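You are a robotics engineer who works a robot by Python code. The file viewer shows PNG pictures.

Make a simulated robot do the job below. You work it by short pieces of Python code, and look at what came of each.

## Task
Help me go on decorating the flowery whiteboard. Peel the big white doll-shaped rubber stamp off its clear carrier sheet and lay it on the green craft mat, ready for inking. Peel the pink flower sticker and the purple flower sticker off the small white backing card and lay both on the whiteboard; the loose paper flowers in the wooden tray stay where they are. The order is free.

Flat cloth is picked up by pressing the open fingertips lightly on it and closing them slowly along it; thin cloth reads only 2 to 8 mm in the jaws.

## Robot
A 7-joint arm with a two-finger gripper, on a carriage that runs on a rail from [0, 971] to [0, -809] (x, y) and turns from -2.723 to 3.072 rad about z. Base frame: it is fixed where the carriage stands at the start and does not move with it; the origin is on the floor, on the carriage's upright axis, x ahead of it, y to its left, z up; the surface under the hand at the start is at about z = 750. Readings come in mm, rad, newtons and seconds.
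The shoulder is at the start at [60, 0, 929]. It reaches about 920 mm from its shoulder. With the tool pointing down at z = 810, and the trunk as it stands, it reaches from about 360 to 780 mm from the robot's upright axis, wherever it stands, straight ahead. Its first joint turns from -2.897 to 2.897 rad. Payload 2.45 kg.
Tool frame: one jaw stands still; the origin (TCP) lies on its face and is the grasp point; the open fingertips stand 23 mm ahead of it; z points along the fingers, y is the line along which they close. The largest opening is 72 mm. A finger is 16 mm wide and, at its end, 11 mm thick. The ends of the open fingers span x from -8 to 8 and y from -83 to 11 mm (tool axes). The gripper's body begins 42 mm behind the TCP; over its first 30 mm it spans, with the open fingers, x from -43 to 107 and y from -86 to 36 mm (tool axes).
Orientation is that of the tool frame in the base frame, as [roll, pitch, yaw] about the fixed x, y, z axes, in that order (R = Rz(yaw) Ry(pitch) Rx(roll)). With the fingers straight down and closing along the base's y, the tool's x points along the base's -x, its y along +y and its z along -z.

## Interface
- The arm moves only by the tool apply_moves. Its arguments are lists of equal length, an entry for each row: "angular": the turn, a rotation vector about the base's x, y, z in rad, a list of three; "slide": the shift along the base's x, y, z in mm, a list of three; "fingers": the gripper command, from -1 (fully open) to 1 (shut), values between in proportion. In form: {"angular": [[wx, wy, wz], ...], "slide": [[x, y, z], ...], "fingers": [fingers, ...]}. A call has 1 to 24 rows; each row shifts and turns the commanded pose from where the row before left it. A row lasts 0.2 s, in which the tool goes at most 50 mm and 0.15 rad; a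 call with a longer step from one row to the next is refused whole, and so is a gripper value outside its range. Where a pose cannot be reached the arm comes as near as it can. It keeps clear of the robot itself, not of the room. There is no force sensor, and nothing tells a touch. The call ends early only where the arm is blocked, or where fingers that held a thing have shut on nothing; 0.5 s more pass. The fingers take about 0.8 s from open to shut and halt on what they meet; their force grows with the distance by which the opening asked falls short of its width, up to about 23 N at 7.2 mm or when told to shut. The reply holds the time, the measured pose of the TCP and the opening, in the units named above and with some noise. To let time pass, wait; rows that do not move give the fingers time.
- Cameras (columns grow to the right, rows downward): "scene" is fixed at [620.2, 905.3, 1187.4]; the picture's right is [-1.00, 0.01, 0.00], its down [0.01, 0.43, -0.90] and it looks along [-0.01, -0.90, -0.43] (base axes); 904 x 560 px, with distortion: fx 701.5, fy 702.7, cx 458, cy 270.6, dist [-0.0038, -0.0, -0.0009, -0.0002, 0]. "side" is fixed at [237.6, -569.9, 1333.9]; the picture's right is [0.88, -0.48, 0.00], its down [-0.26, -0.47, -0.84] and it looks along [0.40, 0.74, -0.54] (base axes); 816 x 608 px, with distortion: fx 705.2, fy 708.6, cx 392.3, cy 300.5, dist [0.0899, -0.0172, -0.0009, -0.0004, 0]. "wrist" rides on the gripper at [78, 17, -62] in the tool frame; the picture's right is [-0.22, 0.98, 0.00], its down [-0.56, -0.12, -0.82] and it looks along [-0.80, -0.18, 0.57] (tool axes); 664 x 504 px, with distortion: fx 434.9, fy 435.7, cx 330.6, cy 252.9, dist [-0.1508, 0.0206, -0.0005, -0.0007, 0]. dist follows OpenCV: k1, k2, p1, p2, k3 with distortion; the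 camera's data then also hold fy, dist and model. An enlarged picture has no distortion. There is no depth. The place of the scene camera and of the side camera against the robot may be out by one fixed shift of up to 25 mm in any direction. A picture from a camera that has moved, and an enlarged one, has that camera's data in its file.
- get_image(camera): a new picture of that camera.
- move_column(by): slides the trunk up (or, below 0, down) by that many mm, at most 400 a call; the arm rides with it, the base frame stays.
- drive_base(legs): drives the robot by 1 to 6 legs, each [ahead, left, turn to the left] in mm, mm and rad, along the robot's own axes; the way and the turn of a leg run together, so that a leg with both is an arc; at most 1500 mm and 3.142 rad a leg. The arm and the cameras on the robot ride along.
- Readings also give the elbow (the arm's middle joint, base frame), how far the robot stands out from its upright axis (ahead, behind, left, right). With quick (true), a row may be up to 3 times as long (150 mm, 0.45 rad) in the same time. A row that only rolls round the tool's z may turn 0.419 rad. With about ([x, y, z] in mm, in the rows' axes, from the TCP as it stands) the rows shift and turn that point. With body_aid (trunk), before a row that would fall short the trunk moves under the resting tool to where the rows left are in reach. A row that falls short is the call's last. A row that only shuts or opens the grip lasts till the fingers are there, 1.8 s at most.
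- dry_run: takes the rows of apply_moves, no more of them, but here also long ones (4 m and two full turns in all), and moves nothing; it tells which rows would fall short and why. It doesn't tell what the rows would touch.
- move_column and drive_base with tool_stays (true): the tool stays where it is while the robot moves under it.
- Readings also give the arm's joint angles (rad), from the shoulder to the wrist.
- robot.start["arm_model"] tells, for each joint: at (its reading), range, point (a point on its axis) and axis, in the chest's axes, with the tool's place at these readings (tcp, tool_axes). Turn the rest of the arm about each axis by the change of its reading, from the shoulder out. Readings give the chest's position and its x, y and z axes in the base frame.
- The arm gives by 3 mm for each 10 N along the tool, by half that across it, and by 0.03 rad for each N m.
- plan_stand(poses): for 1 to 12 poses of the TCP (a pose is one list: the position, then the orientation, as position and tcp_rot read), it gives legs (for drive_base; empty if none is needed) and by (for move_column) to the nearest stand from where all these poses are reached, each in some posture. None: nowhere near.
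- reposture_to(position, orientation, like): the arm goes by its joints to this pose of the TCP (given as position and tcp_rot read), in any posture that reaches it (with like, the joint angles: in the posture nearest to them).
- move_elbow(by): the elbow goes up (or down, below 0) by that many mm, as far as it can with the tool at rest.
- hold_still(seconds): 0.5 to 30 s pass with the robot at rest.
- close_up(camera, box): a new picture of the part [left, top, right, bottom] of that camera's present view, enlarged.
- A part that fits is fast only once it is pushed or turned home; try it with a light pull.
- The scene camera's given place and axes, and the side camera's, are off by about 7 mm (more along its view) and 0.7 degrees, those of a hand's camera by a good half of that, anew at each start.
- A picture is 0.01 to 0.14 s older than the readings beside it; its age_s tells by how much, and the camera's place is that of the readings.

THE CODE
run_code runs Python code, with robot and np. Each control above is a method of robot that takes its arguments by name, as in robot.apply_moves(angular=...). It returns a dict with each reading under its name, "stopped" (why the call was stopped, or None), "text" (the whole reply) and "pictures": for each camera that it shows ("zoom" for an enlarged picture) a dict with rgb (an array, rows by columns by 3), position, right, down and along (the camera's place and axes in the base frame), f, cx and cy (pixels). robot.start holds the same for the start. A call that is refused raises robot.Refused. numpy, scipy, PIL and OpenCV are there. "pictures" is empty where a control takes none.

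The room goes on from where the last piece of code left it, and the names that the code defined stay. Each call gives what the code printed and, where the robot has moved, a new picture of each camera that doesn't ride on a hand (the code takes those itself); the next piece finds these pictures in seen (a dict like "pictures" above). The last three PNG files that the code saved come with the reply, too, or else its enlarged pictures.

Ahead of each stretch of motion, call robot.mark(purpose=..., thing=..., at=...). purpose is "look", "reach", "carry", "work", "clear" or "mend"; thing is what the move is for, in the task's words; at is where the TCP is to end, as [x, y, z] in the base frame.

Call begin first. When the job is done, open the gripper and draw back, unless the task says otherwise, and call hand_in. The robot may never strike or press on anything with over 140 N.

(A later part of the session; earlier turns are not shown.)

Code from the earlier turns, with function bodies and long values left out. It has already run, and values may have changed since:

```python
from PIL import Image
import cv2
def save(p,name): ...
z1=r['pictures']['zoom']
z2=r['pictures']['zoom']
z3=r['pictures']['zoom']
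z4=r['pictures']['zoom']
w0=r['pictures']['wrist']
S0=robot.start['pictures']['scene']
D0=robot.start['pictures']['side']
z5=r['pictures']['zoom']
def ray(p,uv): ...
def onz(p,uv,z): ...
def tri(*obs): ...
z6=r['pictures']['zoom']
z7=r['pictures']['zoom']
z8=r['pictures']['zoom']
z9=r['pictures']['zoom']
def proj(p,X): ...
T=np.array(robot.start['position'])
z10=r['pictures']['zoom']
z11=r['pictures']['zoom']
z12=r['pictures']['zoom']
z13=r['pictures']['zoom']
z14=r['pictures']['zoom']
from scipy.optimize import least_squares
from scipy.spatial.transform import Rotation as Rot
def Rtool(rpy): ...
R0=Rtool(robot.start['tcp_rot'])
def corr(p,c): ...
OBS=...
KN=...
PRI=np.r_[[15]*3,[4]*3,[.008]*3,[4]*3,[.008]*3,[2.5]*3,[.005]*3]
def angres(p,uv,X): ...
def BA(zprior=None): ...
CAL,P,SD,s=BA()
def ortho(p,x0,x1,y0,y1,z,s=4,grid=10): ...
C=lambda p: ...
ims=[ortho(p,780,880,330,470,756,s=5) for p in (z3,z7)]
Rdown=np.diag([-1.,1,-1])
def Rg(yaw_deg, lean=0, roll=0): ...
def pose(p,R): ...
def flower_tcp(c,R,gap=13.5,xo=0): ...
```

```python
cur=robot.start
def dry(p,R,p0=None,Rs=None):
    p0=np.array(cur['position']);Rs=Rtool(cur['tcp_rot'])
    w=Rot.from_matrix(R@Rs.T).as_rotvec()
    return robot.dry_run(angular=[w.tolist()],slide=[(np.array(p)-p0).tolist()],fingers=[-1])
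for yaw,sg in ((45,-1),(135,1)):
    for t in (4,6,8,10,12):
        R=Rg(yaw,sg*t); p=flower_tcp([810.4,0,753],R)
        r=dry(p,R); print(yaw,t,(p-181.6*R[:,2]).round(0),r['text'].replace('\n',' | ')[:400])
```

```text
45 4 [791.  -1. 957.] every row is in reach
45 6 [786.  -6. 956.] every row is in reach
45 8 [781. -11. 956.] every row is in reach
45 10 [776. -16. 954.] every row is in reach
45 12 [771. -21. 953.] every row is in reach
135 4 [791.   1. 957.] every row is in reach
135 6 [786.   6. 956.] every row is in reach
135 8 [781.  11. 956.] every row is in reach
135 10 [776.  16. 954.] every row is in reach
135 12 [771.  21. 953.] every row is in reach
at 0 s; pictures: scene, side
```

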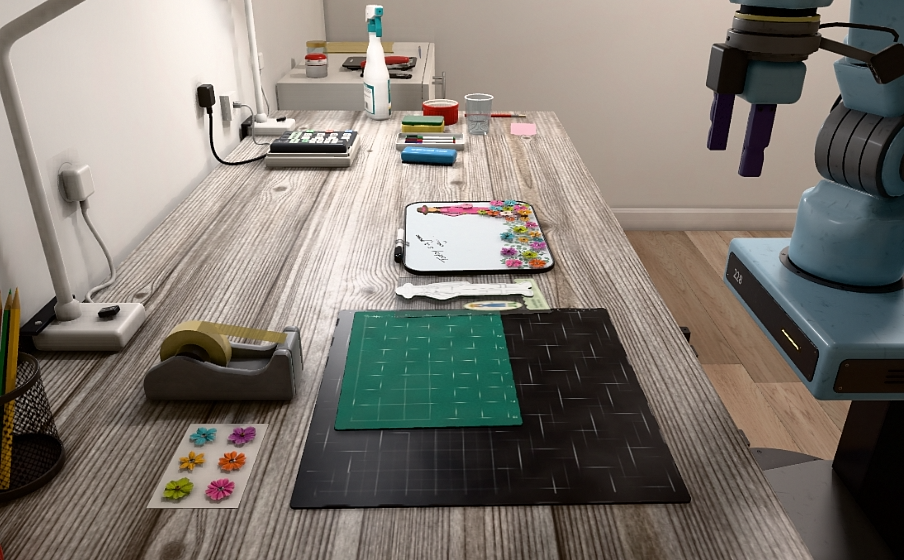

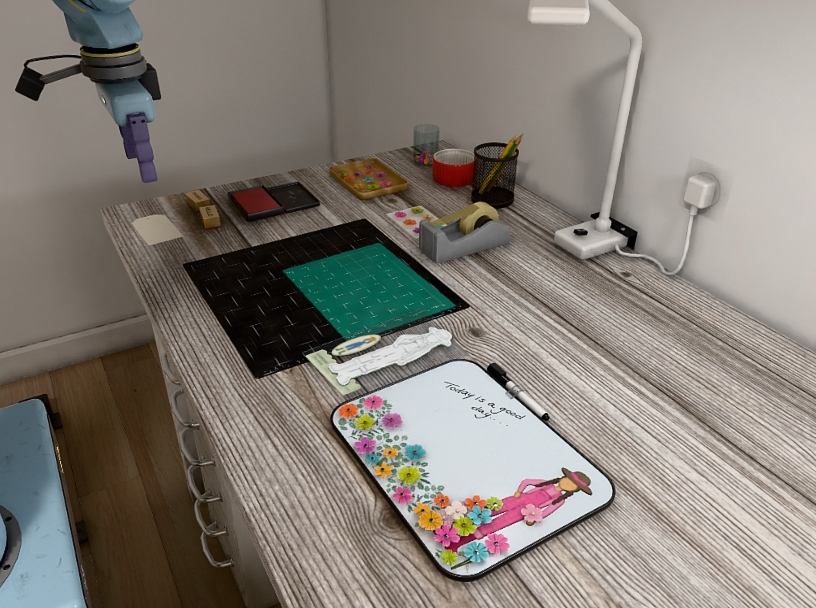

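```python
from scipy.spatial.transform import Slerp
CMD={'p':np.array(robot.start['position'],float),'R':Rtool(robot.start['tcp_rot']),'w':72.}
fw=lambda w: float(np.clip(1-2*w/72.,-1,1))
def plan(p,R=None,w=None,ctrl=(),n=None,v=35,rot_span=(0,1),w_span=(0,1),wmax=.12):
    """Bezier path from the commanded pose through control points, eased in and out"""
    from math import comb
    R=CMD['R'] if R is None else R; w=CMD['w'] if w is None else w
    pts=np.array([CMD['p'],*ctrl,p],float);k=len(pts)-1
    t=np.linspace(0,1,400)[:,None]
    B=sum(comb(k,i)*t**i*(1-t)**(k-i)*pts[i] for i in range(k+1))
    L=np.r_[0,np.cumsum(np.linalg.norm(np.diff(B,axis=0),axis=1))]+np.linspace(0,1e-6,400)
    rv=Rot.from_matrix(R@CMD['R'].T).as_rotvec()
    if n is None: n=int(min(24,max(2,np.ceil(1.5*L[-1]/v),np.ceil(1.5*np.linalg.norm(rv)/wmax/(rot_span[1]-rot_span[0])))))
    u=np.arange(n+1)/n; s=3*u**2-2*u**3
    Pp=np.c_[[np.interp(s*L[-1],L,B[:,i]) for i in range(3)]].T
    sr=np.clip((s-rot_span[0])/(rot_span[1]-rot_span[0]),0,1)
    sw=np.clip((s-w_span[0])/(w_span[1]-w_span[0]),0,1)
    rows=dict(angular=[(rv*d).tolist() for d in np.diff(sr)],slide=np.diff(Pp,axis=0).tolist(),fingers=[fw(CMD['w']+(w-CMD['w'])*x) for x in sw[1:]])
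    return rows,{'p':np.array(p,float),'R':R,'w':w}
def report(r):
    global cur; cur=r
    e=Rot.from_matrix(Rtool(r['tcp_rot'])@CMD['R'].T).as_rotvec()
    print('t',r['clock'],'pos',r['position'],'cmd',CMD['p'].round(1),'rot err',e.round(4),'grip',r['grip_width'],'stopped',r['stopped'],'q',r['joint angles'])
def go(*a,**k):
    rows,new=plan(*a,**k); r=robot.apply_moves(**rows); CMD.update(new); report(r); return r
def snap(cam,box=None,name=None):
    r=robot.get_image(camera=cam) if box is None else robot.close_up(camera=cam,box=[int(b) for b in box])
    p=r['pictures'][cam if box is None else 'zoom']; p['cam']=cam
    if cam=='wrist': p['Rt']=Rtool(cur['tcp_rot'])
    if name: save(p,name)
    return p
Rs=Rot.from_euler('x',2.0,degrees=True).as_matrix()@Rg(1.2)
tgt=[577,96,819]
robot.mark(purpose='reach',thing='white doll-shaped rubber stamp',at=[577,95,779])
r=go(tgt,Rs,w=46,ctrl=[[560,110,930]],v=45)
print(r['text'])
w1=snap('wrist',name='a.png')
```

```text
t 3.1 pos [575.9, 95.8, 818.3] cmd [577.  96. 819.] rot err [ 0.004 -0.001  0.004] grip 46.5 stopped None q [-0.003, 0.688, 0.239, 1.758, -0.391, 0.824, 0.084]
clock: 3.1
position: [575.9, 95.8, 818.3]
tcp_rot: [3.103, 0.002, -3.117]
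grip_width: 46.5
joint angles: [-0.003, 0.688, 0.239, 1.758, -0.391, 0.824, 0.084]
elbow: [345.5, 10.8, 1216.6]
joints allow a turn about the tool's z of: [5.061, -3.491]
trunk travel left (down, up): [-412.0, 178.0]
robot x, y, heading: [-1.1, -0.4, -0.002]
stands out: [636.0, 228.0, 1181.0, 1019.0]
chest position: [0.1, -0.5, 928.4]
chest axes: [[1.0, 0.0, 0.0001], [0.0, 1.0, 0.0], [-0.0001, 0.0, 1.0]]
at 3 s; pictures: scene, side, a.png
```

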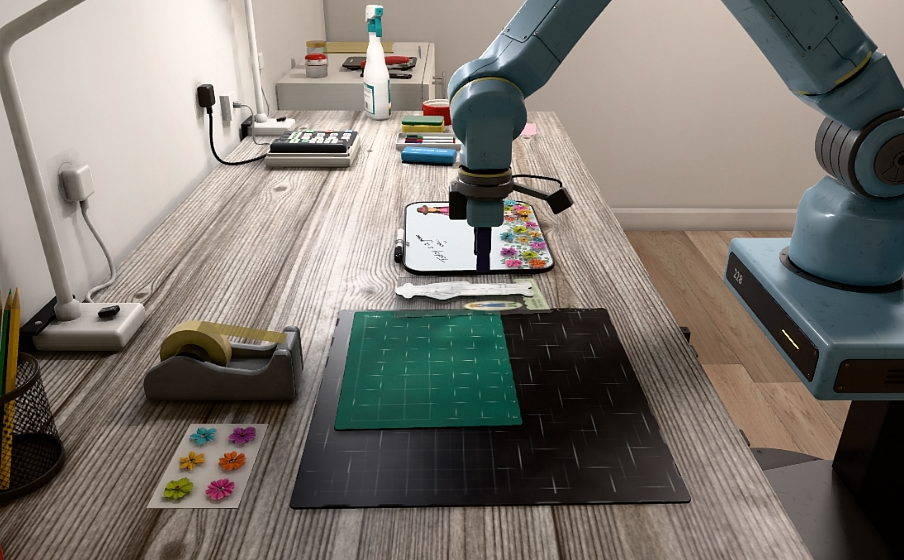

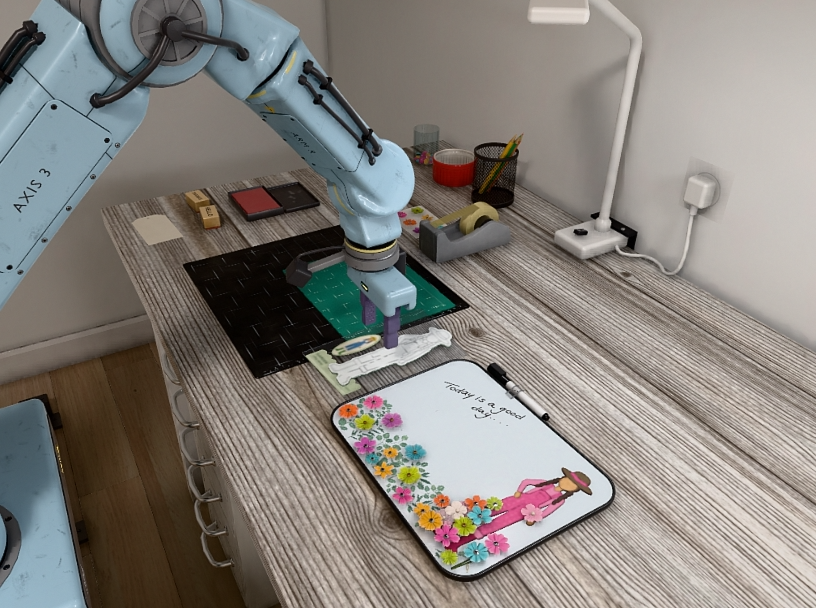

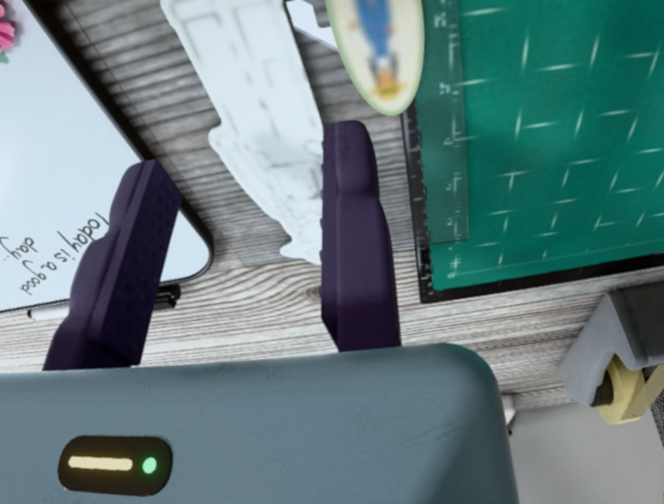

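```python
T1=np.array(cur['position']);R1=Rtool(cur['tcp_rot'])
y1=snap('scene',[408,225,558,319],'a.png')
y2=snap('side',[320,290,456,392],'b.png')
y3=snap('wrist',[150,0,490,290],'c.png')
tp=lambda T,R,w:[T+R@[x,y,23] for y in (11,0,-w,-w-11) for x in (-8,8)]
print(proj(C(y1),tp(T1,R1,46.3)));print(proj(C(y2),tp(T1,R1,46.3)));print(proj(C(y3),tp(T1,R1,46.3)))
print(proj(C(y3),[P['S2'],P['S3'],[548.1,74.8,759.9]]))
print(y3['position'],w1['position'],T1+R1@[78,17,-62])
```

```text
[[414.875 299.263]
 [492.072 298.355]
 [411.808 278.057]
 [488.125 277.172]
 [399.632 193.871]
 [472.454 193.072]
 [396.902 174.993]
 [468.94  174.213]]
[[315.791 182.151]
 [252.291 202.82 ]
 [339.827 208.257]
 [275.97  229.29 ]
 [445.546 323.077]
 [380.152 345.75 ]
 [471.801 351.593]
 [406.035 374.682]]
[[421.316 294.56 ]
 [406.584 217.349]
 [357.797 305.139]
 [335.796 230.588]
 [111.631 346.139]
 [ 64.056 281.407]
 [ 57.711 355.119]
 [  5.081 292.436]]
[[579.936 427.746]
 [211.691 471.978]
 [175.337  20.6  ]]
[498.8 106.4 880.9] [498.8 106.4 880.9] [497.44  108.47  880.754]
at 3 s; pictures: a.png, b.png, c.png
```

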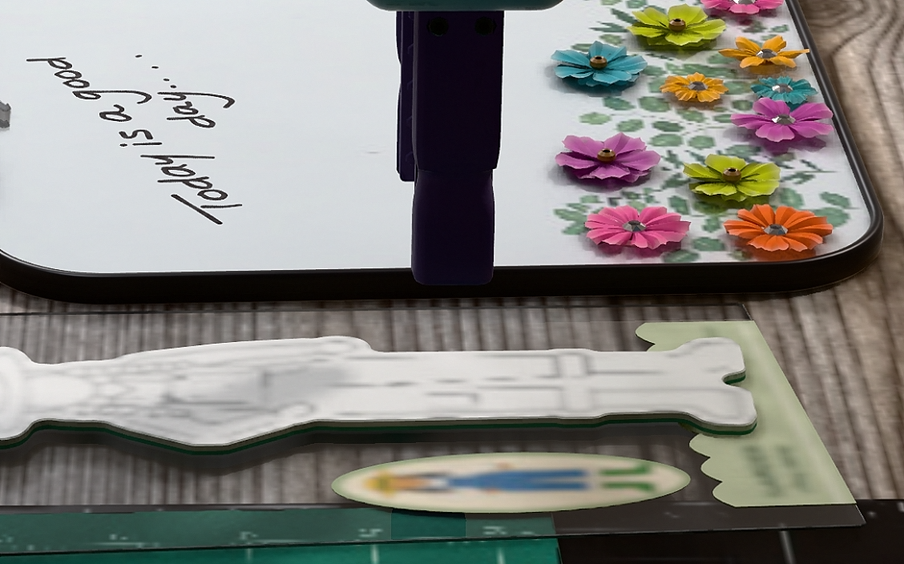

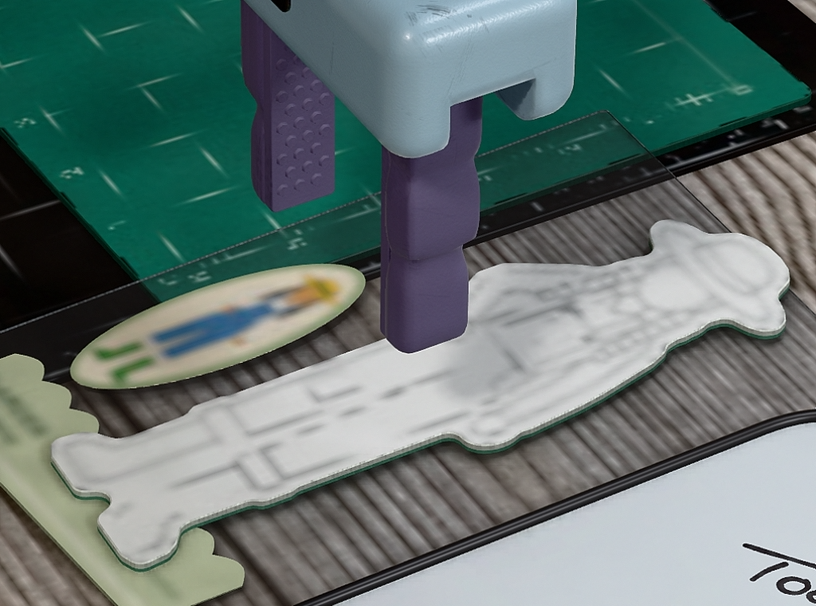

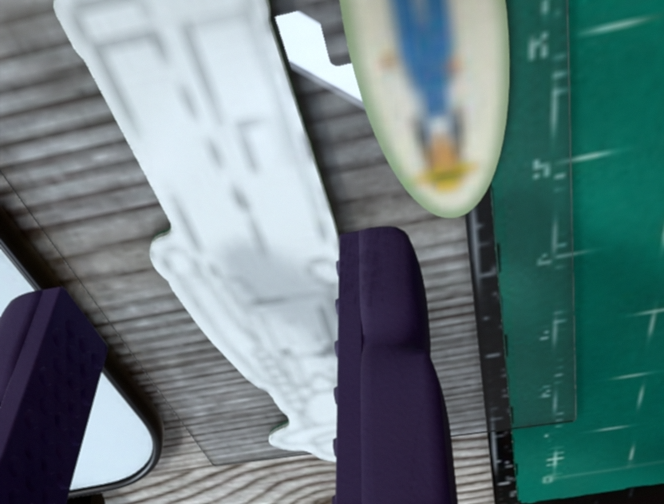

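```python
KN+=[(y2,(273,211),T1+R1@[8,0,23],2),(y2,(335,191),T1+R1@[-8,0,23],2),(y2,(382,332),T1+R1@[8,-46.3,23],3),(y2,(436,346),T1+R1@[0,-56.3,23],3),
 (y1,(453,286),T1+R1@[0,10,23],3),(y1,(400,182),T1+R1@[-8,-46.3,23],2),
 (y3,(108,347),T1+R1@[-8,-46.3,23],2),(y3,(62,285),T1+R1@[8,-46.3,23],2),(y3,(338,234),T1+R1@[8,0,23],2)]
OBS['S2'].append((y3,(577,421))); OBS['S3'].append((y3,(212,464)))
OBS['L']=[(y3,(241,125)),(y2,(323,398)),(y1,(479,397))]
OBS['dash']=[(y3,(239,193)),(y2,(384,399)),(y1,(410,383))]
OBS['cuff']=[(y3,(183,25)),(y2,(254,437)),(y1,(562,390))]
CAL,P,SD,s=BA()
print(CAL,s.cost,len(s.fun))
for n in P: print(n,P[n].round(1),SD[n].round(1),[angres(C(p),uv,P[n]).round(0).tolist() for p,uv in OBS[n]])
for p,uv,X,_ in KN: print(p['cam'],angres(C(p),uv,X).round(1))
A=np.array([P[k] for k in('S1','S2','S3','L1','L2')]);co=np.linalg.lstsq(np.c_[A[:,0]-577,A[:,1]-75,np.ones(5)],A[:,2],rcond=None)[0];print(co)
sheet=lambda X,Y:co[0]*(X-577)+co[1]*(Y-75)+co[2]
def sweep(pa,pb,box,zf,ds):
    out=[]
    for d in ds:
        a,b=[cv2.cvtColor(ortho(p,*box,lambda X,Y:zf(X,Y)+d,grid=0),cv2.COLOR_RGB2GRAY).astype(np.float32) for p in(pa,pb)]
        a,b=[cv2.GaussianBlur(i,(0,0),2)-cv2.GaussianBlur(i,(0,0),10) for i in(a,b)]
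        out.append(np.corrcoef(a.ravel(),b.ravel())[0,1])
    return round(float(ds[int(np.argmax(out))]),2),round(max(out),2)
ds=np.arange(-3,7,.1)
for pa,pb in((y1,y2),(y1,y3),(y2,y3)):
    print('stamp',sweep(pa,pb,(545,590,62,88),sheet,ds),'oval',sweep(pa,pb,(555,590,112,126),sheet,ds))
Image.fromarray(np.hstack([ortho(p,530,620,30,120,lambda X,Y:sheet(X,Y)+3.2,s=6) for p in (y1,y2,y3)])).save('a.png')
```

```text
[ -2.883 -13.053  -6.179  -1.202   2.251  -1.868   0.01    0.007   0.007
   0.997  -3.179   1.428  -0.003   0.006  -0.002  -1.741   2.332  -3.675
  -0.003   0.006   0.001] 38.486433687722474 185
C1 [792.1 456.9 749.6] [1.1 0.7 1. ] [[-1.0, -0.0], [-1.0, 0.0], [-0.0, -1.0]]
C2 [867.1 457.2 749.6] [1.2 0.8 1. ] [[0.0, 0.0], [-0.0, -2.0], [-1.0, -0.0]]
C3 [867.8 347.2 749.6] [1.  0.8 1. ] [[0.0, -0.0], [0.0, 1.0]]
C4 [792.4 347.  749.6] [0.9 0.7 1. ] [[0.0, 0.0], [0.0, 0.0], [0.0, 0.0]]
pink [811.7 436.8 752.5] [1.1 0.8 1.1] [[-0.0, 0.0], [-0.0, 1.0], [0.0, 1.0]]
orange [811.7 401.9 752.6] [1.  0.7 1. ] [[-0.0, -0.0], [-0.0, 0.0], [0.0, -0.0]]
yellow [847.8 401.9 752.7] [1.1 0.8 1. ] [[0.0, -1.0], [1.0, 1.0], [1.0, -0.0]]
green [847.8 437.1 753.5] [1.1 0.8 1.1] [[0.0, 0.0], [1.0, -1.0], [-0.0, 0.0]]
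purple [811.8 366.9 753.9] [1.  0.8 1. ] [[0.0, 0.0], [-0.0, 0.0]]
blue [847.9 367.1 752.8] [1.1 0.8 1.1] [[0.0, 0.0], [-0.0, 1.0]]
S1 [491.3 135.1 755.3] [0.4 0.5 0.5] [[-0.0, -0.0], [0.0, -0.0], [0.0, -0.0]]
S2 [685.  148.7 754.8] [0.5 0.5 0.5] [[-0.0, 1.0], [-1.0, -0.0], [0.0, 1.0], [-1.0, 0.0]]
S3 [687.2  28.2 749.3] [0.7 0.8 0.7] [[1.0, 1.0], [1.0, -0.0], [-1.0, 2.0]]
L1 [492.1 126.8 755. ] [0.4 0.6 0.5] [[-1.0, -2.0], [1.0, -0.0], [1.0, -2.0]]
L2 [503.6  33.9 751.3] [0.4 0.6 0.5] [[-1.0, 0.0], [0.0, -1.0], [-1.0, -1.0]]
wbpink [528.   -2.4 758.7] [0.5 0.7 0.6] [[1.0, 0.0], [1.0, -0.0]]
wborange [494.9  -0.8 758.9] [0.5 0.7 0.6] [[1.0, 0.0], [1.0, -0.0]]
wbgreen [502.5 -29.4 760.2] [0.5 0.7 0.6] [[1.0, 1.0], [1.0, -1.0], [-0.0, 0.0]]
wbpurple [531.9 -40.8 759.8] [0.4 0.5 0.5] [[0.0, 1.0], [1.0, -1.0], [-1.0, -0.0]]
L [569.4  78.8 755.6] [0.3 0.3 0.4] [[0.0, -1.0], [-3.0, 2.0], [-4.0, -2.0]]
dash [583.2  73.2 755.3] [0.3 0.4 0.4] [[-2.0, -3.0], [3.0, -4.0], [0.0, 1.0]]
cuff [550.5  74.6 755. ] [0.3 0.3 0.4] [[0.0, -1.0], [-1.0, 1.0], [-2.0, -1.0]]
wrist [-2.   3.7]
wrist [5.8 8.4]
wrist [-3.6  1. ]
scene [ 2.2 -0.6]
scene [ 3.2 -0.3]
side [-1.1 -1.7]
scene [-2.1 -0.5]
scene [-3.3  0.9]
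side [-1.7 -3.6]
side [0.6 4.1]
side [2.1 2.9]
side [-4.7 -1.8]
side [-2.5 -1.5]
scene [ 1.8 -0.5]
scene [1.7 0.6]
wrist [3.5 0.6]
wrist [ 2.  -2.4]
wrist [-2.2 -2.4]
[ -0.007   0.042 752.274]
stamp (3.2, np.float64(0.95)) oval (0.4, np.float64(0.98))
stamp (3.1, np.float64(0.35)) oval (0.2, np.float64(0.64))
stamp (3.4, np.float64(0.3)) oval (1.0, np.float64(0.65))
at 3 s; pictures: a.png
```

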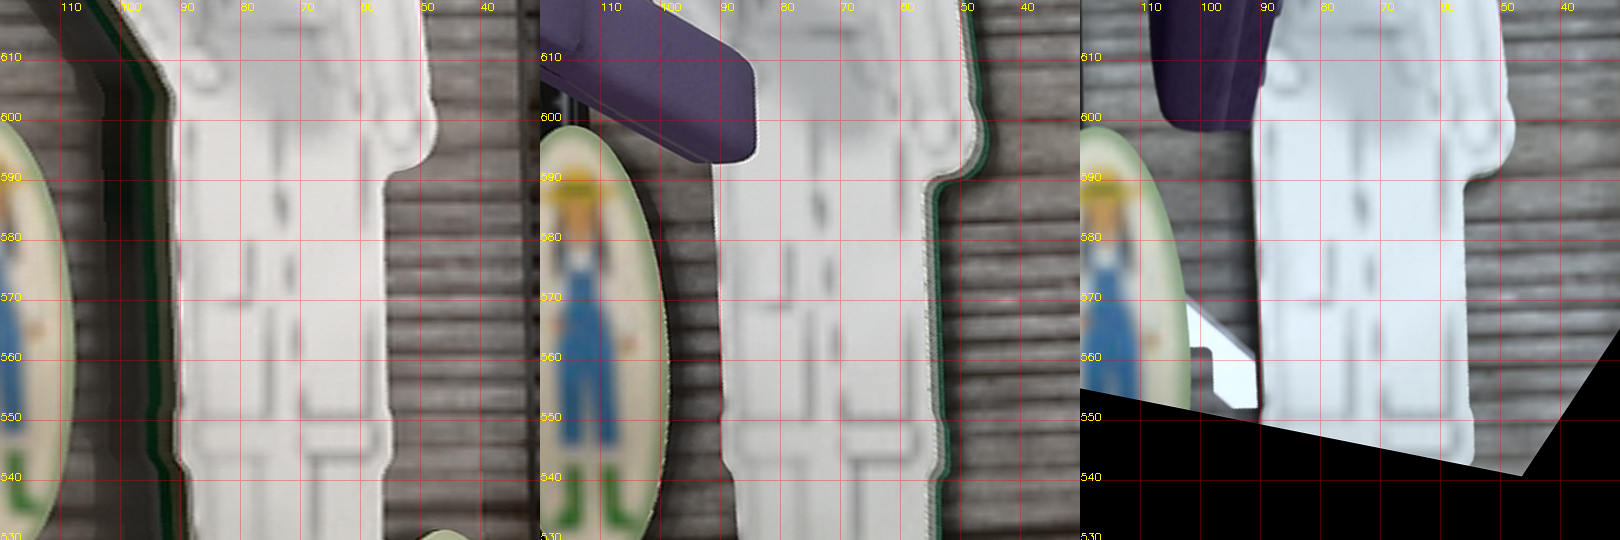

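```python
Rs=Rot.from_euler('x',2.2,degrees=True).as_matrix()@Rg(1.5)
r=go([578,91.9,781.5],Rs,v=15)
T2=np.array(cur['position']);R2=Rtool(cur['tcp_rot'])
y4=snap('scene',[408,235,558,329],'a.png')
y5=snap('side',[320,300,456,402],'b.png')
y6=snap('wrist',[110,50,410,278],'c.png')
print(proj(C(y4),tp(T2,R2,46.3)));print(proj(C(y5),tp(T2,R2,46.3)));print(proj(C(y6),tp(T2,R2,46.3)))
print(proj(C(y6),[P['L'],P['dash'],P['cuff']]), y6['position'])
```

```text
t 4.3 pos [581.2, 91.2, 781.1] cmd [578.   91.9 781.5] rot err [ 0.    -0.001 -0.002] grip 46.5 stopped None q [-0.007, 0.757, 0.222, 1.761, -0.384, 0.738, 0.11]
[[387.774 375.769]
 [462.962 375.216]
 [385.152 353.472]
 [459.505 352.937]
 [374.723 264.814]
 [445.759 264.352]
 [372.381 244.904]
 [442.672 244.458]]
[[346.208 246.685]
 [284.46  268.107]
 [369.952 273.109]
 [307.866 294.894]
 [474.274 389.209]
 [410.737 412.622]
 [500.154 418.012]
 [436.265 441.837]]
[[582.232 287.675]
 [563.807 193.494]
 [502.314 300.485]
 [474.92  209.481]
 [192.244 350.189]
 [133.221 270.937]
 [124.254 361.088]
 [ 58.962 284.293]]
[[363.021 191.036]
 [355.674 278.287]
 [271.136  53.258]] [500.8 102.4 842.2]
at 4 s; pictures: scene, side, a.png, b.png, c.png
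```

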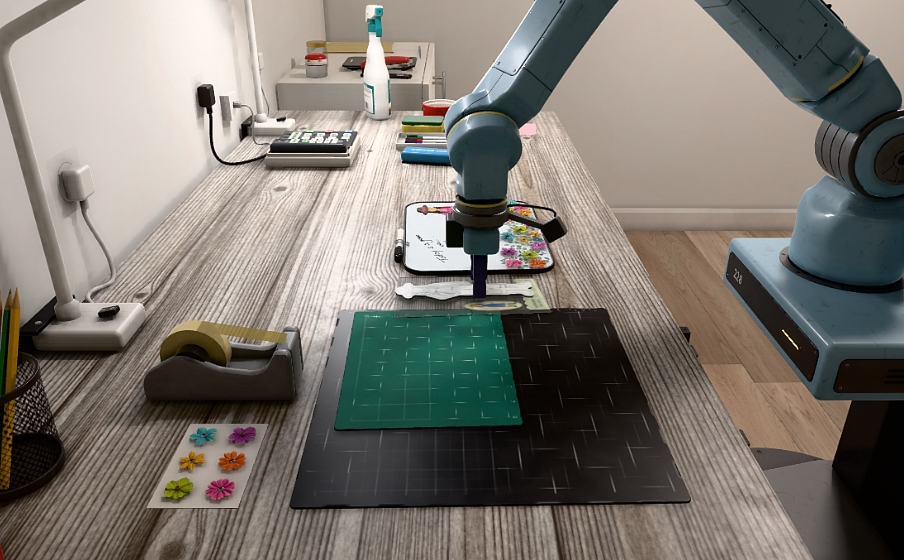

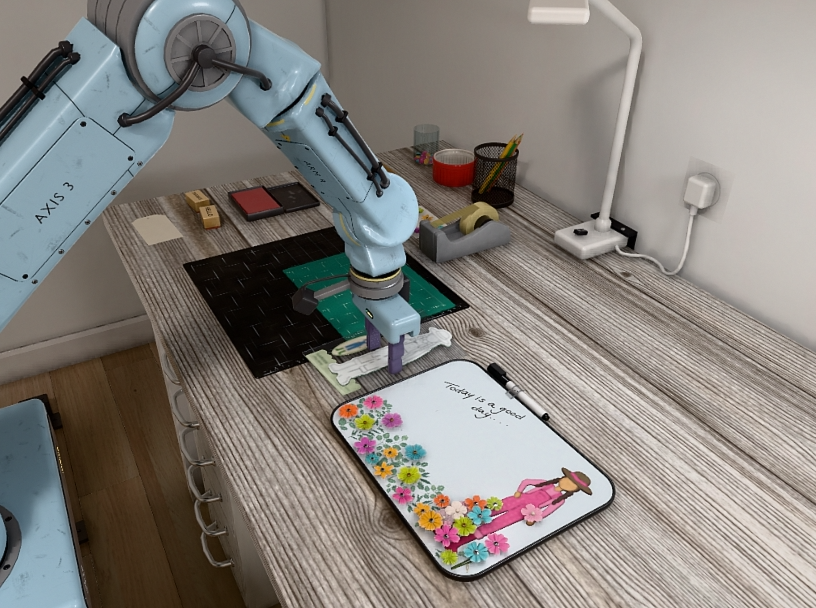

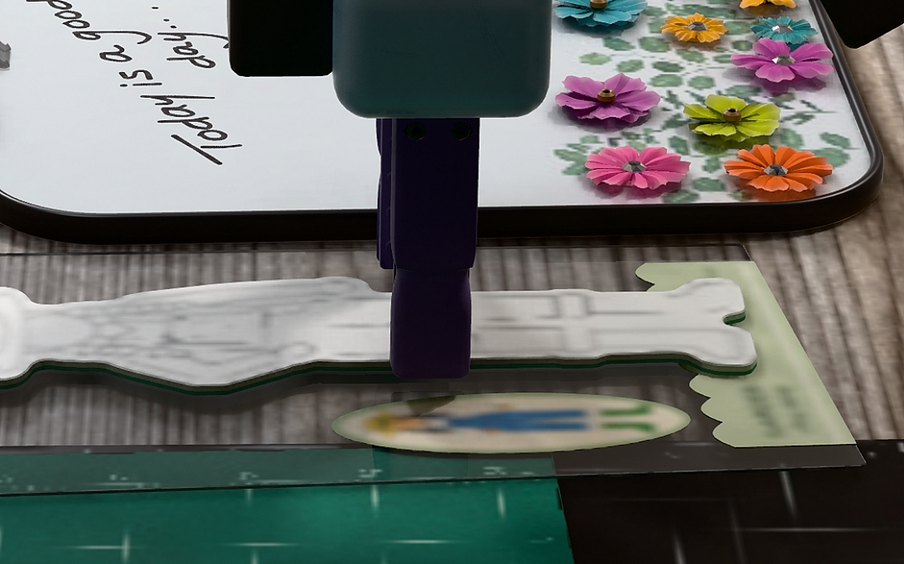

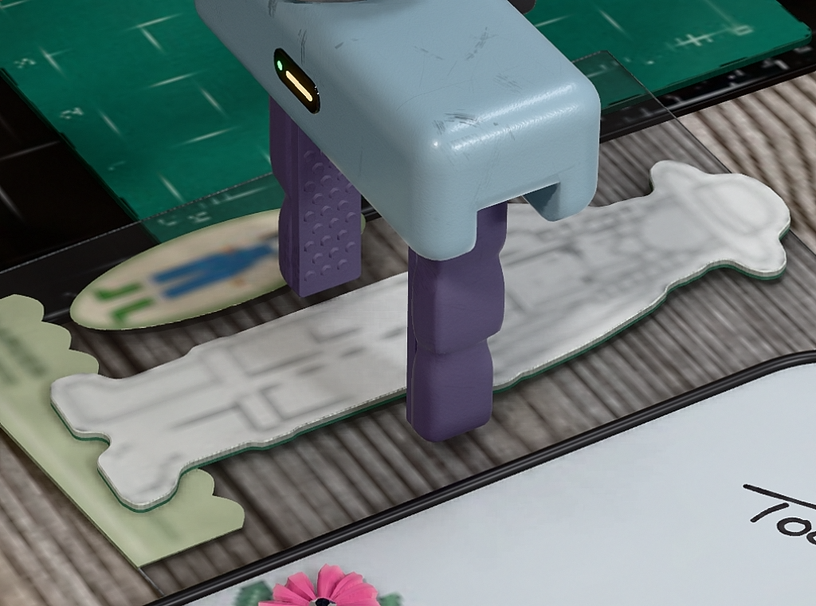

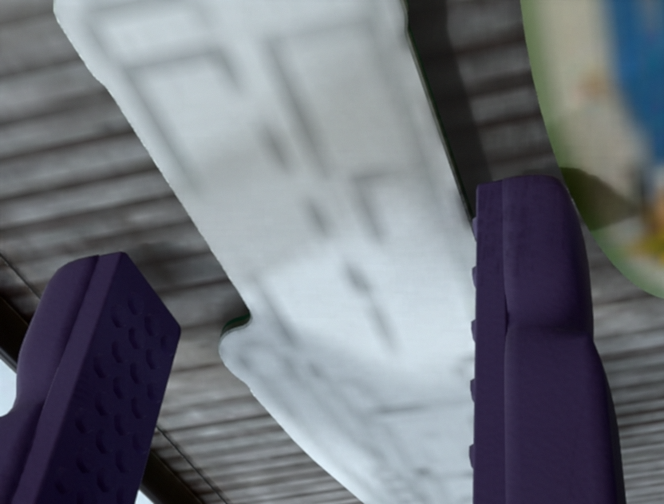

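```python
M=robot.start['arm_model']
def FK(q,chest):
    Rm=np.eye(3);t=np.zeros(3)
    for a,pt,ax,qi in zip(M['at'],M['point'],M['axis'],q):
        Ri=Rot.from_rotvec(np.array(ax)/np.linalg.norm(ax)*(qi-a)).as_matrix();ti=np.array(pt)-Ri@pt
        t=t+Rm@ti;Rm=Rm@Ri
    return Rm@M['tcp']+t+chest
print(FK([-0.003, 0.688, 0.239, 1.758, -0.391, 0.824, 0.084],cur['chest position']),FK(cur['joint angles'],cur['chest position']))
for p,Tt,Rt in((w0,T,R0),(w1,T1,R1),(y6,T2,R2)):
    print(Rt.T@(p['position']-Tt),[ (Rt.T@p[k]).round(4).tolist() for k in('right','down','along')])
r=robot.get_image(camera='wrist');print(r['text'],r.keys(),r['pictures']['wrist']['position'])
print(cur['text'])
```

```text
[576.623  94.053 818.46 ] [580.513  90.271 781.058]
[ 76.809  14.357 -61.323] [[-0.217, 0.9761, -0.0007], [-0.5594, -0.1249, -0.8194], [-0.8, -0.1774, 0.5731]]
[ 76.691  14.905 -62.225] [[-0.2182, 0.9759, -0.0003], [-0.5594, -0.1253, -0.8194], [-0.7997, -0.1786, 0.5732]]
[ 79.978  15.527 -60.706] [[-0.2177, 0.9759, 0.0014], [-0.5582, -0.1234, -0.8205], [-0.8007, -0.1795, 0.5716]]
taken dict_keys(['stopped', 'text', 'taken', 'pictures']) [500.8 102.4 842.2]
clock: 4.3
position: [581.2, 91.2, 781.1]
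tcp_rot: [3.103, 0.002, -3.117]
grip_width: 46.5
joint angles: [-0.007, 0.757, 0.222, 1.761, -0.384, 0.738, 0.11]
elbow: [365.2, 9.0, 1196.3]
joints allow a turn about the tool's z of: [5.061, -3.665]
trunk travel left (down, up): [-412.0, 178.0]
robot x, y, heading: [-1.1, -0.4, -0.002]
stands out: [639.0, 228.0, 1181.0, 1019.0]
chest position: [0.1, -0.5, 928.4]
chest axes: [[1.0, 0.0, 0.0], [0.0, 1.0, 0.0], [0.0, 0.0, 1.0]]
at 4 s; pictures: none, as the robot has not moved
```

```python
MR=np.array([-0.2176,0.976,0.]);MA=np.array([-0.8001,-0.1785,0.5726]);MA/=np.linalg.norm(MA);MR-=MA*(MR@MA);MR/=np.linalg.norm(MR);MD=np.cross(MA,MR)
STOPS=[(T.astype(float),R0),(T1,R1),(T2,R2)]
for p in (w0,z6,z7,z12,z13): p['k']=0
for p in (w1,y3): p['k']=1
y6['k']=2
TRUE=list(STOPS)
def corr(p,c,poses=None):
    q=dict(p)
    if p['cam']=='wrist':
        Tt,Rt=(poses or TRUE)[p['k']]; dR=Rt@Rot.from_rotvec(c[18:21]).as_matrix()
        q['position']=Tt+Rt@(np.array([78,17,-62])+c[15:18]);q['right'],q['down'],q['along']=dR@MR,dR@MD,dR@MA
        return q
    i=3 if p['cam']=='scene' else 9
    dR=Rot.from_rotvec(c[i+3:i+6]).as_matrix()
    q['position']=np.array(p['position'])+c[0:3]+c[i:i+3]
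    for k in('right','down','along'): q[k]=dR@np.array(p[k])
    return q
h=7.6
KN=[(z12,(183,116),0,[h,0,23],4),(z13,(526,281),0,[-h,-72,23],4),(z13,(368,117),0,[h,-72,23],4),
(z8,(284,377),0,[-h,-72,23],3),(z8,(361,377),0,[h,-72,23],3),(z9,(303,418),0,[h,0,23],3),(z8,(482,503),0,[0,10,23],5),(z9,(435,553),0,[0,-82,23],5),
(y2,(274,211),1,[h,0,23],2),(y2,(335,191),1,[-h,0,23],2),(y2,(382,332),1,[h,-46.3,23],6),(y2,(436,346),1,[0,-56.3,23],6),
(y1,(453,286),1,[0,10,23],3),(y1,(400,182),1,[-h,-46.3,23],2),
(y3,(108,347),1,[-h,-46.3,23],2),(y3,(62,285),1,[h,-46.3,23],2),(y3,(338,234),1,[h,0,23],2),
(y5,(302,298),2,[h,0,23],2),(y5,(362,277),2,[-h,0,23],2),(y4,(431,379),2,[0,10,23],3),(y4,(379,269),2,[-h,-46.3,23],2),
(y6,(183,328),2,[-h,-46.3,23],2),(y6,(125,250),2,[h,-46.3,23],2),(y6,(476,185),2,[h,0,23],2)]
OBS['L'].append((y6,(357,183)));OBS['dash'].append((y6,(355,275)));OBS['cuff'].append((y6,(271,42)))
def BA():
    global CAL,P,SD,TRUE
    names=list(OBS);K=len(STOPS)
    x0=np.r_[CAL,np.zeros(6*K),np.concatenate([P[n] if n in P else tri(*OBS[n])[0] for n in names])]
    def poses(x): return [(Tt+d[:3],Rot.from_rotvec(d[3:]).as_matrix()@Rt) for (Tt,Rt),d in zip(STOPS,x[21:21+6*K].reshape(-1,6))]
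    def f(x):
        c=x[:21];Pp=x[21+6*K:].reshape(-1,3);res=[c/PRI,x[21:21+6*K]/np.tile([.7]*3+[.002]*3,K)];cache={};ps=poses(x)
        def Cc(p):
            if id(p) not in cache: cache[id(p)]=corr(p,c,ps)
            return cache[id(p)]
        for n,X in zip(names,Pp):
            for p,uv in OBS[n]: res.append(angres(Cc(p),uv,X)/2.0)
        for p,uv,k,X,s in KN: res.append(angres(Cc(p),uv,ps[k][0]+ps[k][1]@X)/s)
        zc=np.array([Pp[names.index(k),2] for k in('C1','C2','C3','C4')]); res.append((zc-zc.mean())/0.1)
        return np.concatenate(res)
    s=least_squares(f,x0,x_scale='jac',max_nfev=15)
    sd=np.sqrt(np.diag(np.linalg.inv(s.jac.T@s.jac)))
    CAL=s.x[:21];TRUE=poses(s.x);P=dict(zip(names,s.x[21+6*K:].reshape(-1,3)));SD=dict(zip(names,sd[21+6*K:].reshape(-1,3)))
    print('cost',s.cost,len(s.fun))
BA();print(CAL)
for n in ('C1','S1','S2','S3','L1','L2','L','dash','cuff'): print(n,P[n].round(1),SD[n].round(1),[angres(C(p),uv,P[n]).round(0).tolist() for p,uv in OBS[n]])
print([angres(C(p),uv,TRUE[k][0]+TRUE[k][1]@X).round(0).tolist() for p,uv,k,X,s in KN])
for a,b in zip(STOPS,TRUE): print(a[0],b[0])
A=np.array([P[k] for k in('S1','S2','S3','L1','L2')]);co=np.linalg.lstsq(np.c_[A[:,0]-577,A[:,1]-75,np.ones(5)],A[:,2],rcond=None)[0];print(co)
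print('stamp',sweep(y1,y2,(545,590,62,88),sheet,ds),'oval',sweep(y1,y2,(555,590,112,126),sheet,ds))
for X in tp(*TRUE[2],46.3): print(X.round(1),(X[2]-sheet(X[0],X[1])).round(1))
Image.fromarray(np.hstack([ortho(p,530,620,30,120,lambda X,Y:sheet(X,Y)+3.2,s=6) for p in (y1,y2,y6)])).save('a.png')
```

```text
cost 37.69586146405899 221
[ -3.709 -13.496  -7.426  -1.109  -0.107  -1.472   0.009   0.002   0.006
   0.846  -0.853   0.944  -0.003   0.003  -0.003  -3.104   0.153  -2.613
  -0.002   0.002   0.003]
C1 [792.3 455.2 751.6] [1.2 1.  1.1] [[-1.0, -1.0], [-1.0, -0.0], [0.0, -1.0]]
S1 [492.2 134.9 755.9] [0.6 0.7 0.6] [[-0.0, 0.0], [-0.0, -0.0], [-0.0, -0.0]]
S2 [685.2 147.9 756.2] [0.7 0.7 0.7] [[-0.0, 1.0], [-1.0, -0.0], [-0.0, 1.0], [-1.0, 1.0]]
S3 [687.3  28.  750.9] [0.9 1.  0.9] [[1.0, 1.0], [1.0, -0.0], [-1.0, 2.0]]
L1 [493.  126.6 755.6] [0.6 0.7 0.6] [[-1.0, -1.0], [1.0, -0.0], [1.0, -2.0]]
L2 [504.3  33.9 752. ] [0.6 0.7 0.7] [[-1.0, 0.0], [0.0, -1.0], [-1.0, -1.0]]
L [570.   78.3 756.7] [0.5 0.5 0.6] [[-1.0, -1.0], [-3.0, 2.0], [-5.0, -3.0], [1.0, -1.0]]
dash [583.9  73.1 756.6] [0.6 0.5 0.6] [[-1.0, -2.0], [3.0, -5.0], [-1.0, 0.0], [-1.0, -2.0]]
cuff [551.4  74.7 755.9] [0.5 0.5 0.6] [[1.0, -0.0], [-1.0, -1.0], [-4.0, -1.0], [-1.0, -1.0]]
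[[-3.0, 4.0], [-1.0, -0.0], [-3.0, 1.0], [4.0, -0.0], [1.0, -0.0], [-0.0, -1.0], [-2.0, 1.0], [-2.0, -1.0], [1.0, 2.0], [0.0, 2.0], [-3.0, -4.0], [-3.0, -3.0], [1.0, -1.0], [2.0, 0.0], [2.0, 1.0], [3.0, 1.0], [-0.0, 1.0], [0.0, 1.0], [-1.0, 2.0], [1.0, 0.0], [3.0, 2.0], [2.0, 1.0], [2.0, 0.0], [-1.0, 0.0]]
[ 359.3  310.3 1014.2] [ 359.725  310.143 1013.345]
[575.9  95.8 818.3] [576.432  95.812 819.358]
[581.2  91.2 781.1] [580.25   91.374 780.914]
[ -0.003   0.041 753.292]
stamp (3.2, np.float64(0.97)) oval (0.5, np.float64(0.98))
[588.  103.5 758.4] 3.9
[572.  103.1 758.3] 3.9
[588.3  92.5 757.9] 4.0
[572.3  92.1 757.9] 3.9
[589.4  46.2 756.2] 4.1
[573.4  45.8 756.1] 4.0
[589.7  35.2 755.7] 4.1
[573.7  34.8 755.7] 4.1
at 4 s; pictures: a.png
```

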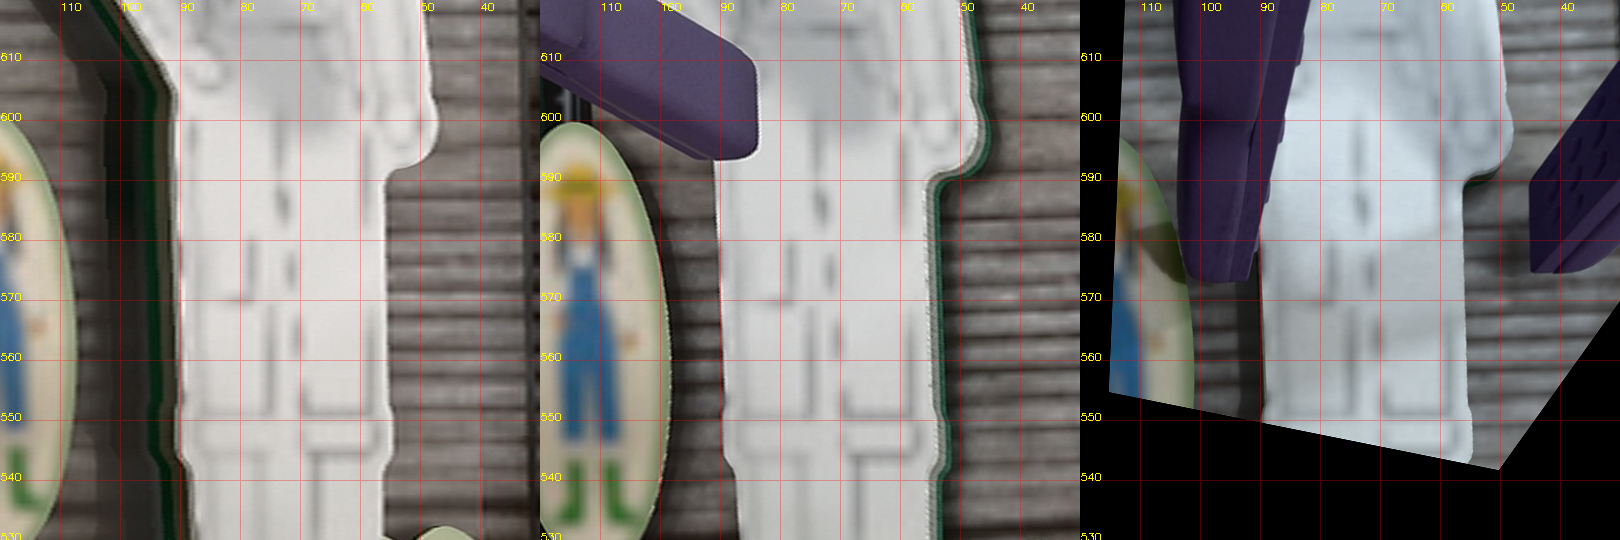

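```python
r=go(CMD['p']+[-2.5,0,-4.0],n=3)
y7=snap('scene',[408,235,558,329],'a.png')
y8=snap('side',[320,300,456,402],'b.png')
y9=snap('wrist',[110,50,410,278],'c.png')
print(FK(cur['joint angles'],cur['chest position']),y9['position'])
```

```text
t 5.1 pos [578.3, 90.9, 776.5] cmd [575.5  91.9 777.5] rot err [ 0.    -0.003 -0.002] grip 46.5 stopped None q [-0.009, 0.761, 0.22, 1.77, -0.382, 0.723, 0.117]
[578.259  90.531 776.997] [501.2 102.2 839. ]
at 5 s; pictures: scene, side, a.png, b.png, c.png
```

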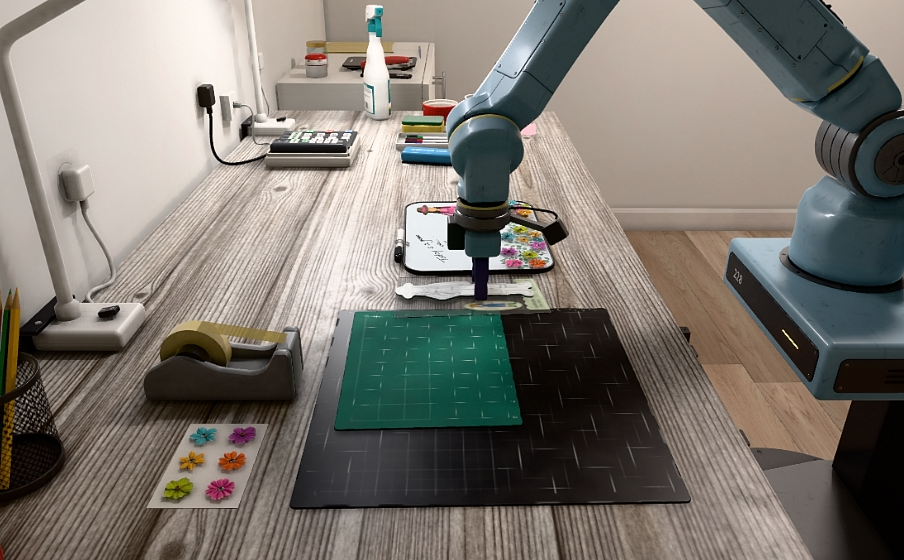

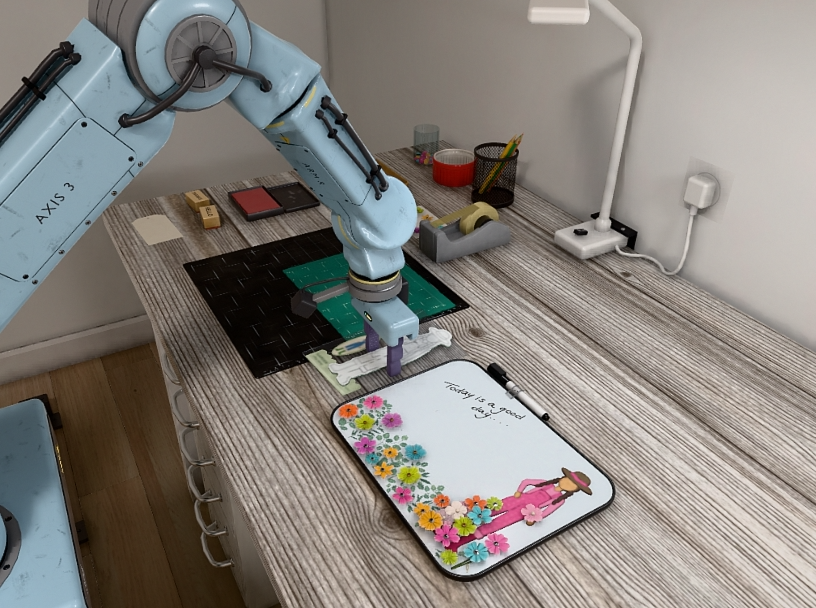

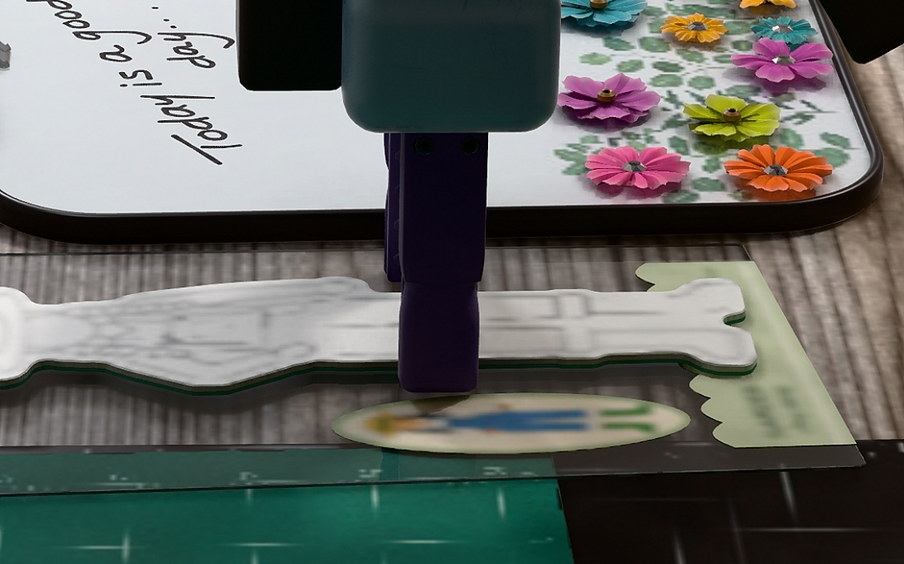

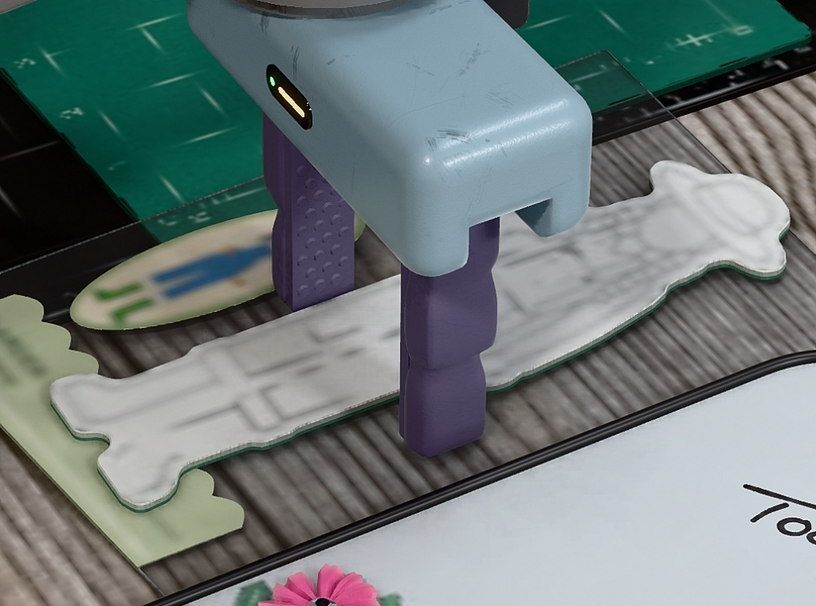

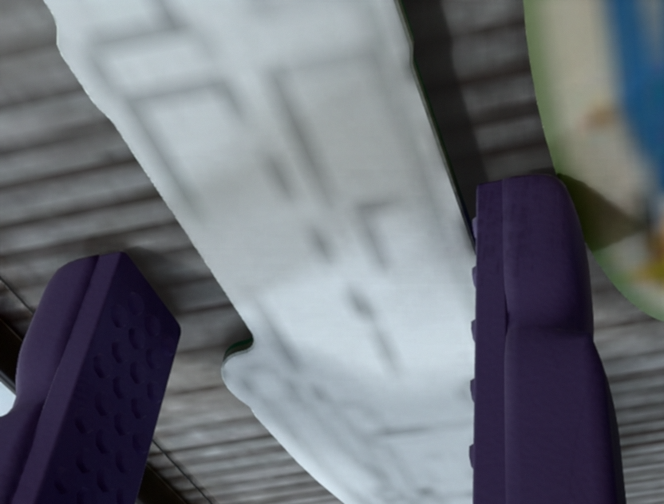

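```python
def grip(ws):
    r=robot.apply_moves(angular=[[0,0,0]]*len(ws),slide=[[0,0,0]]*len(ws),fingers=[fw(w) for w in ws]);CMD['w']=ws[-1];report(r);return r
r=grip([37,28.5])
y7=snap('scene',[388,235,558,341],'a.png')
y8=snap('side',[300,295,470,422],'b.png')
y9=snap('wrist',[110,50,410,278],'c.png')
```

```text
t 6.2 pos [577.3, 90.4, 777.3] cmd [575.5  91.9 777.5] rot err [ 0.     0.001 -0.004] grip 40.6 stopped None q [-0.01, 0.761, 0.22, 1.77, -0.382, 0.728, 0.117]
at 6 s; pictures: scene, side, a.png, b.png, c.png
```

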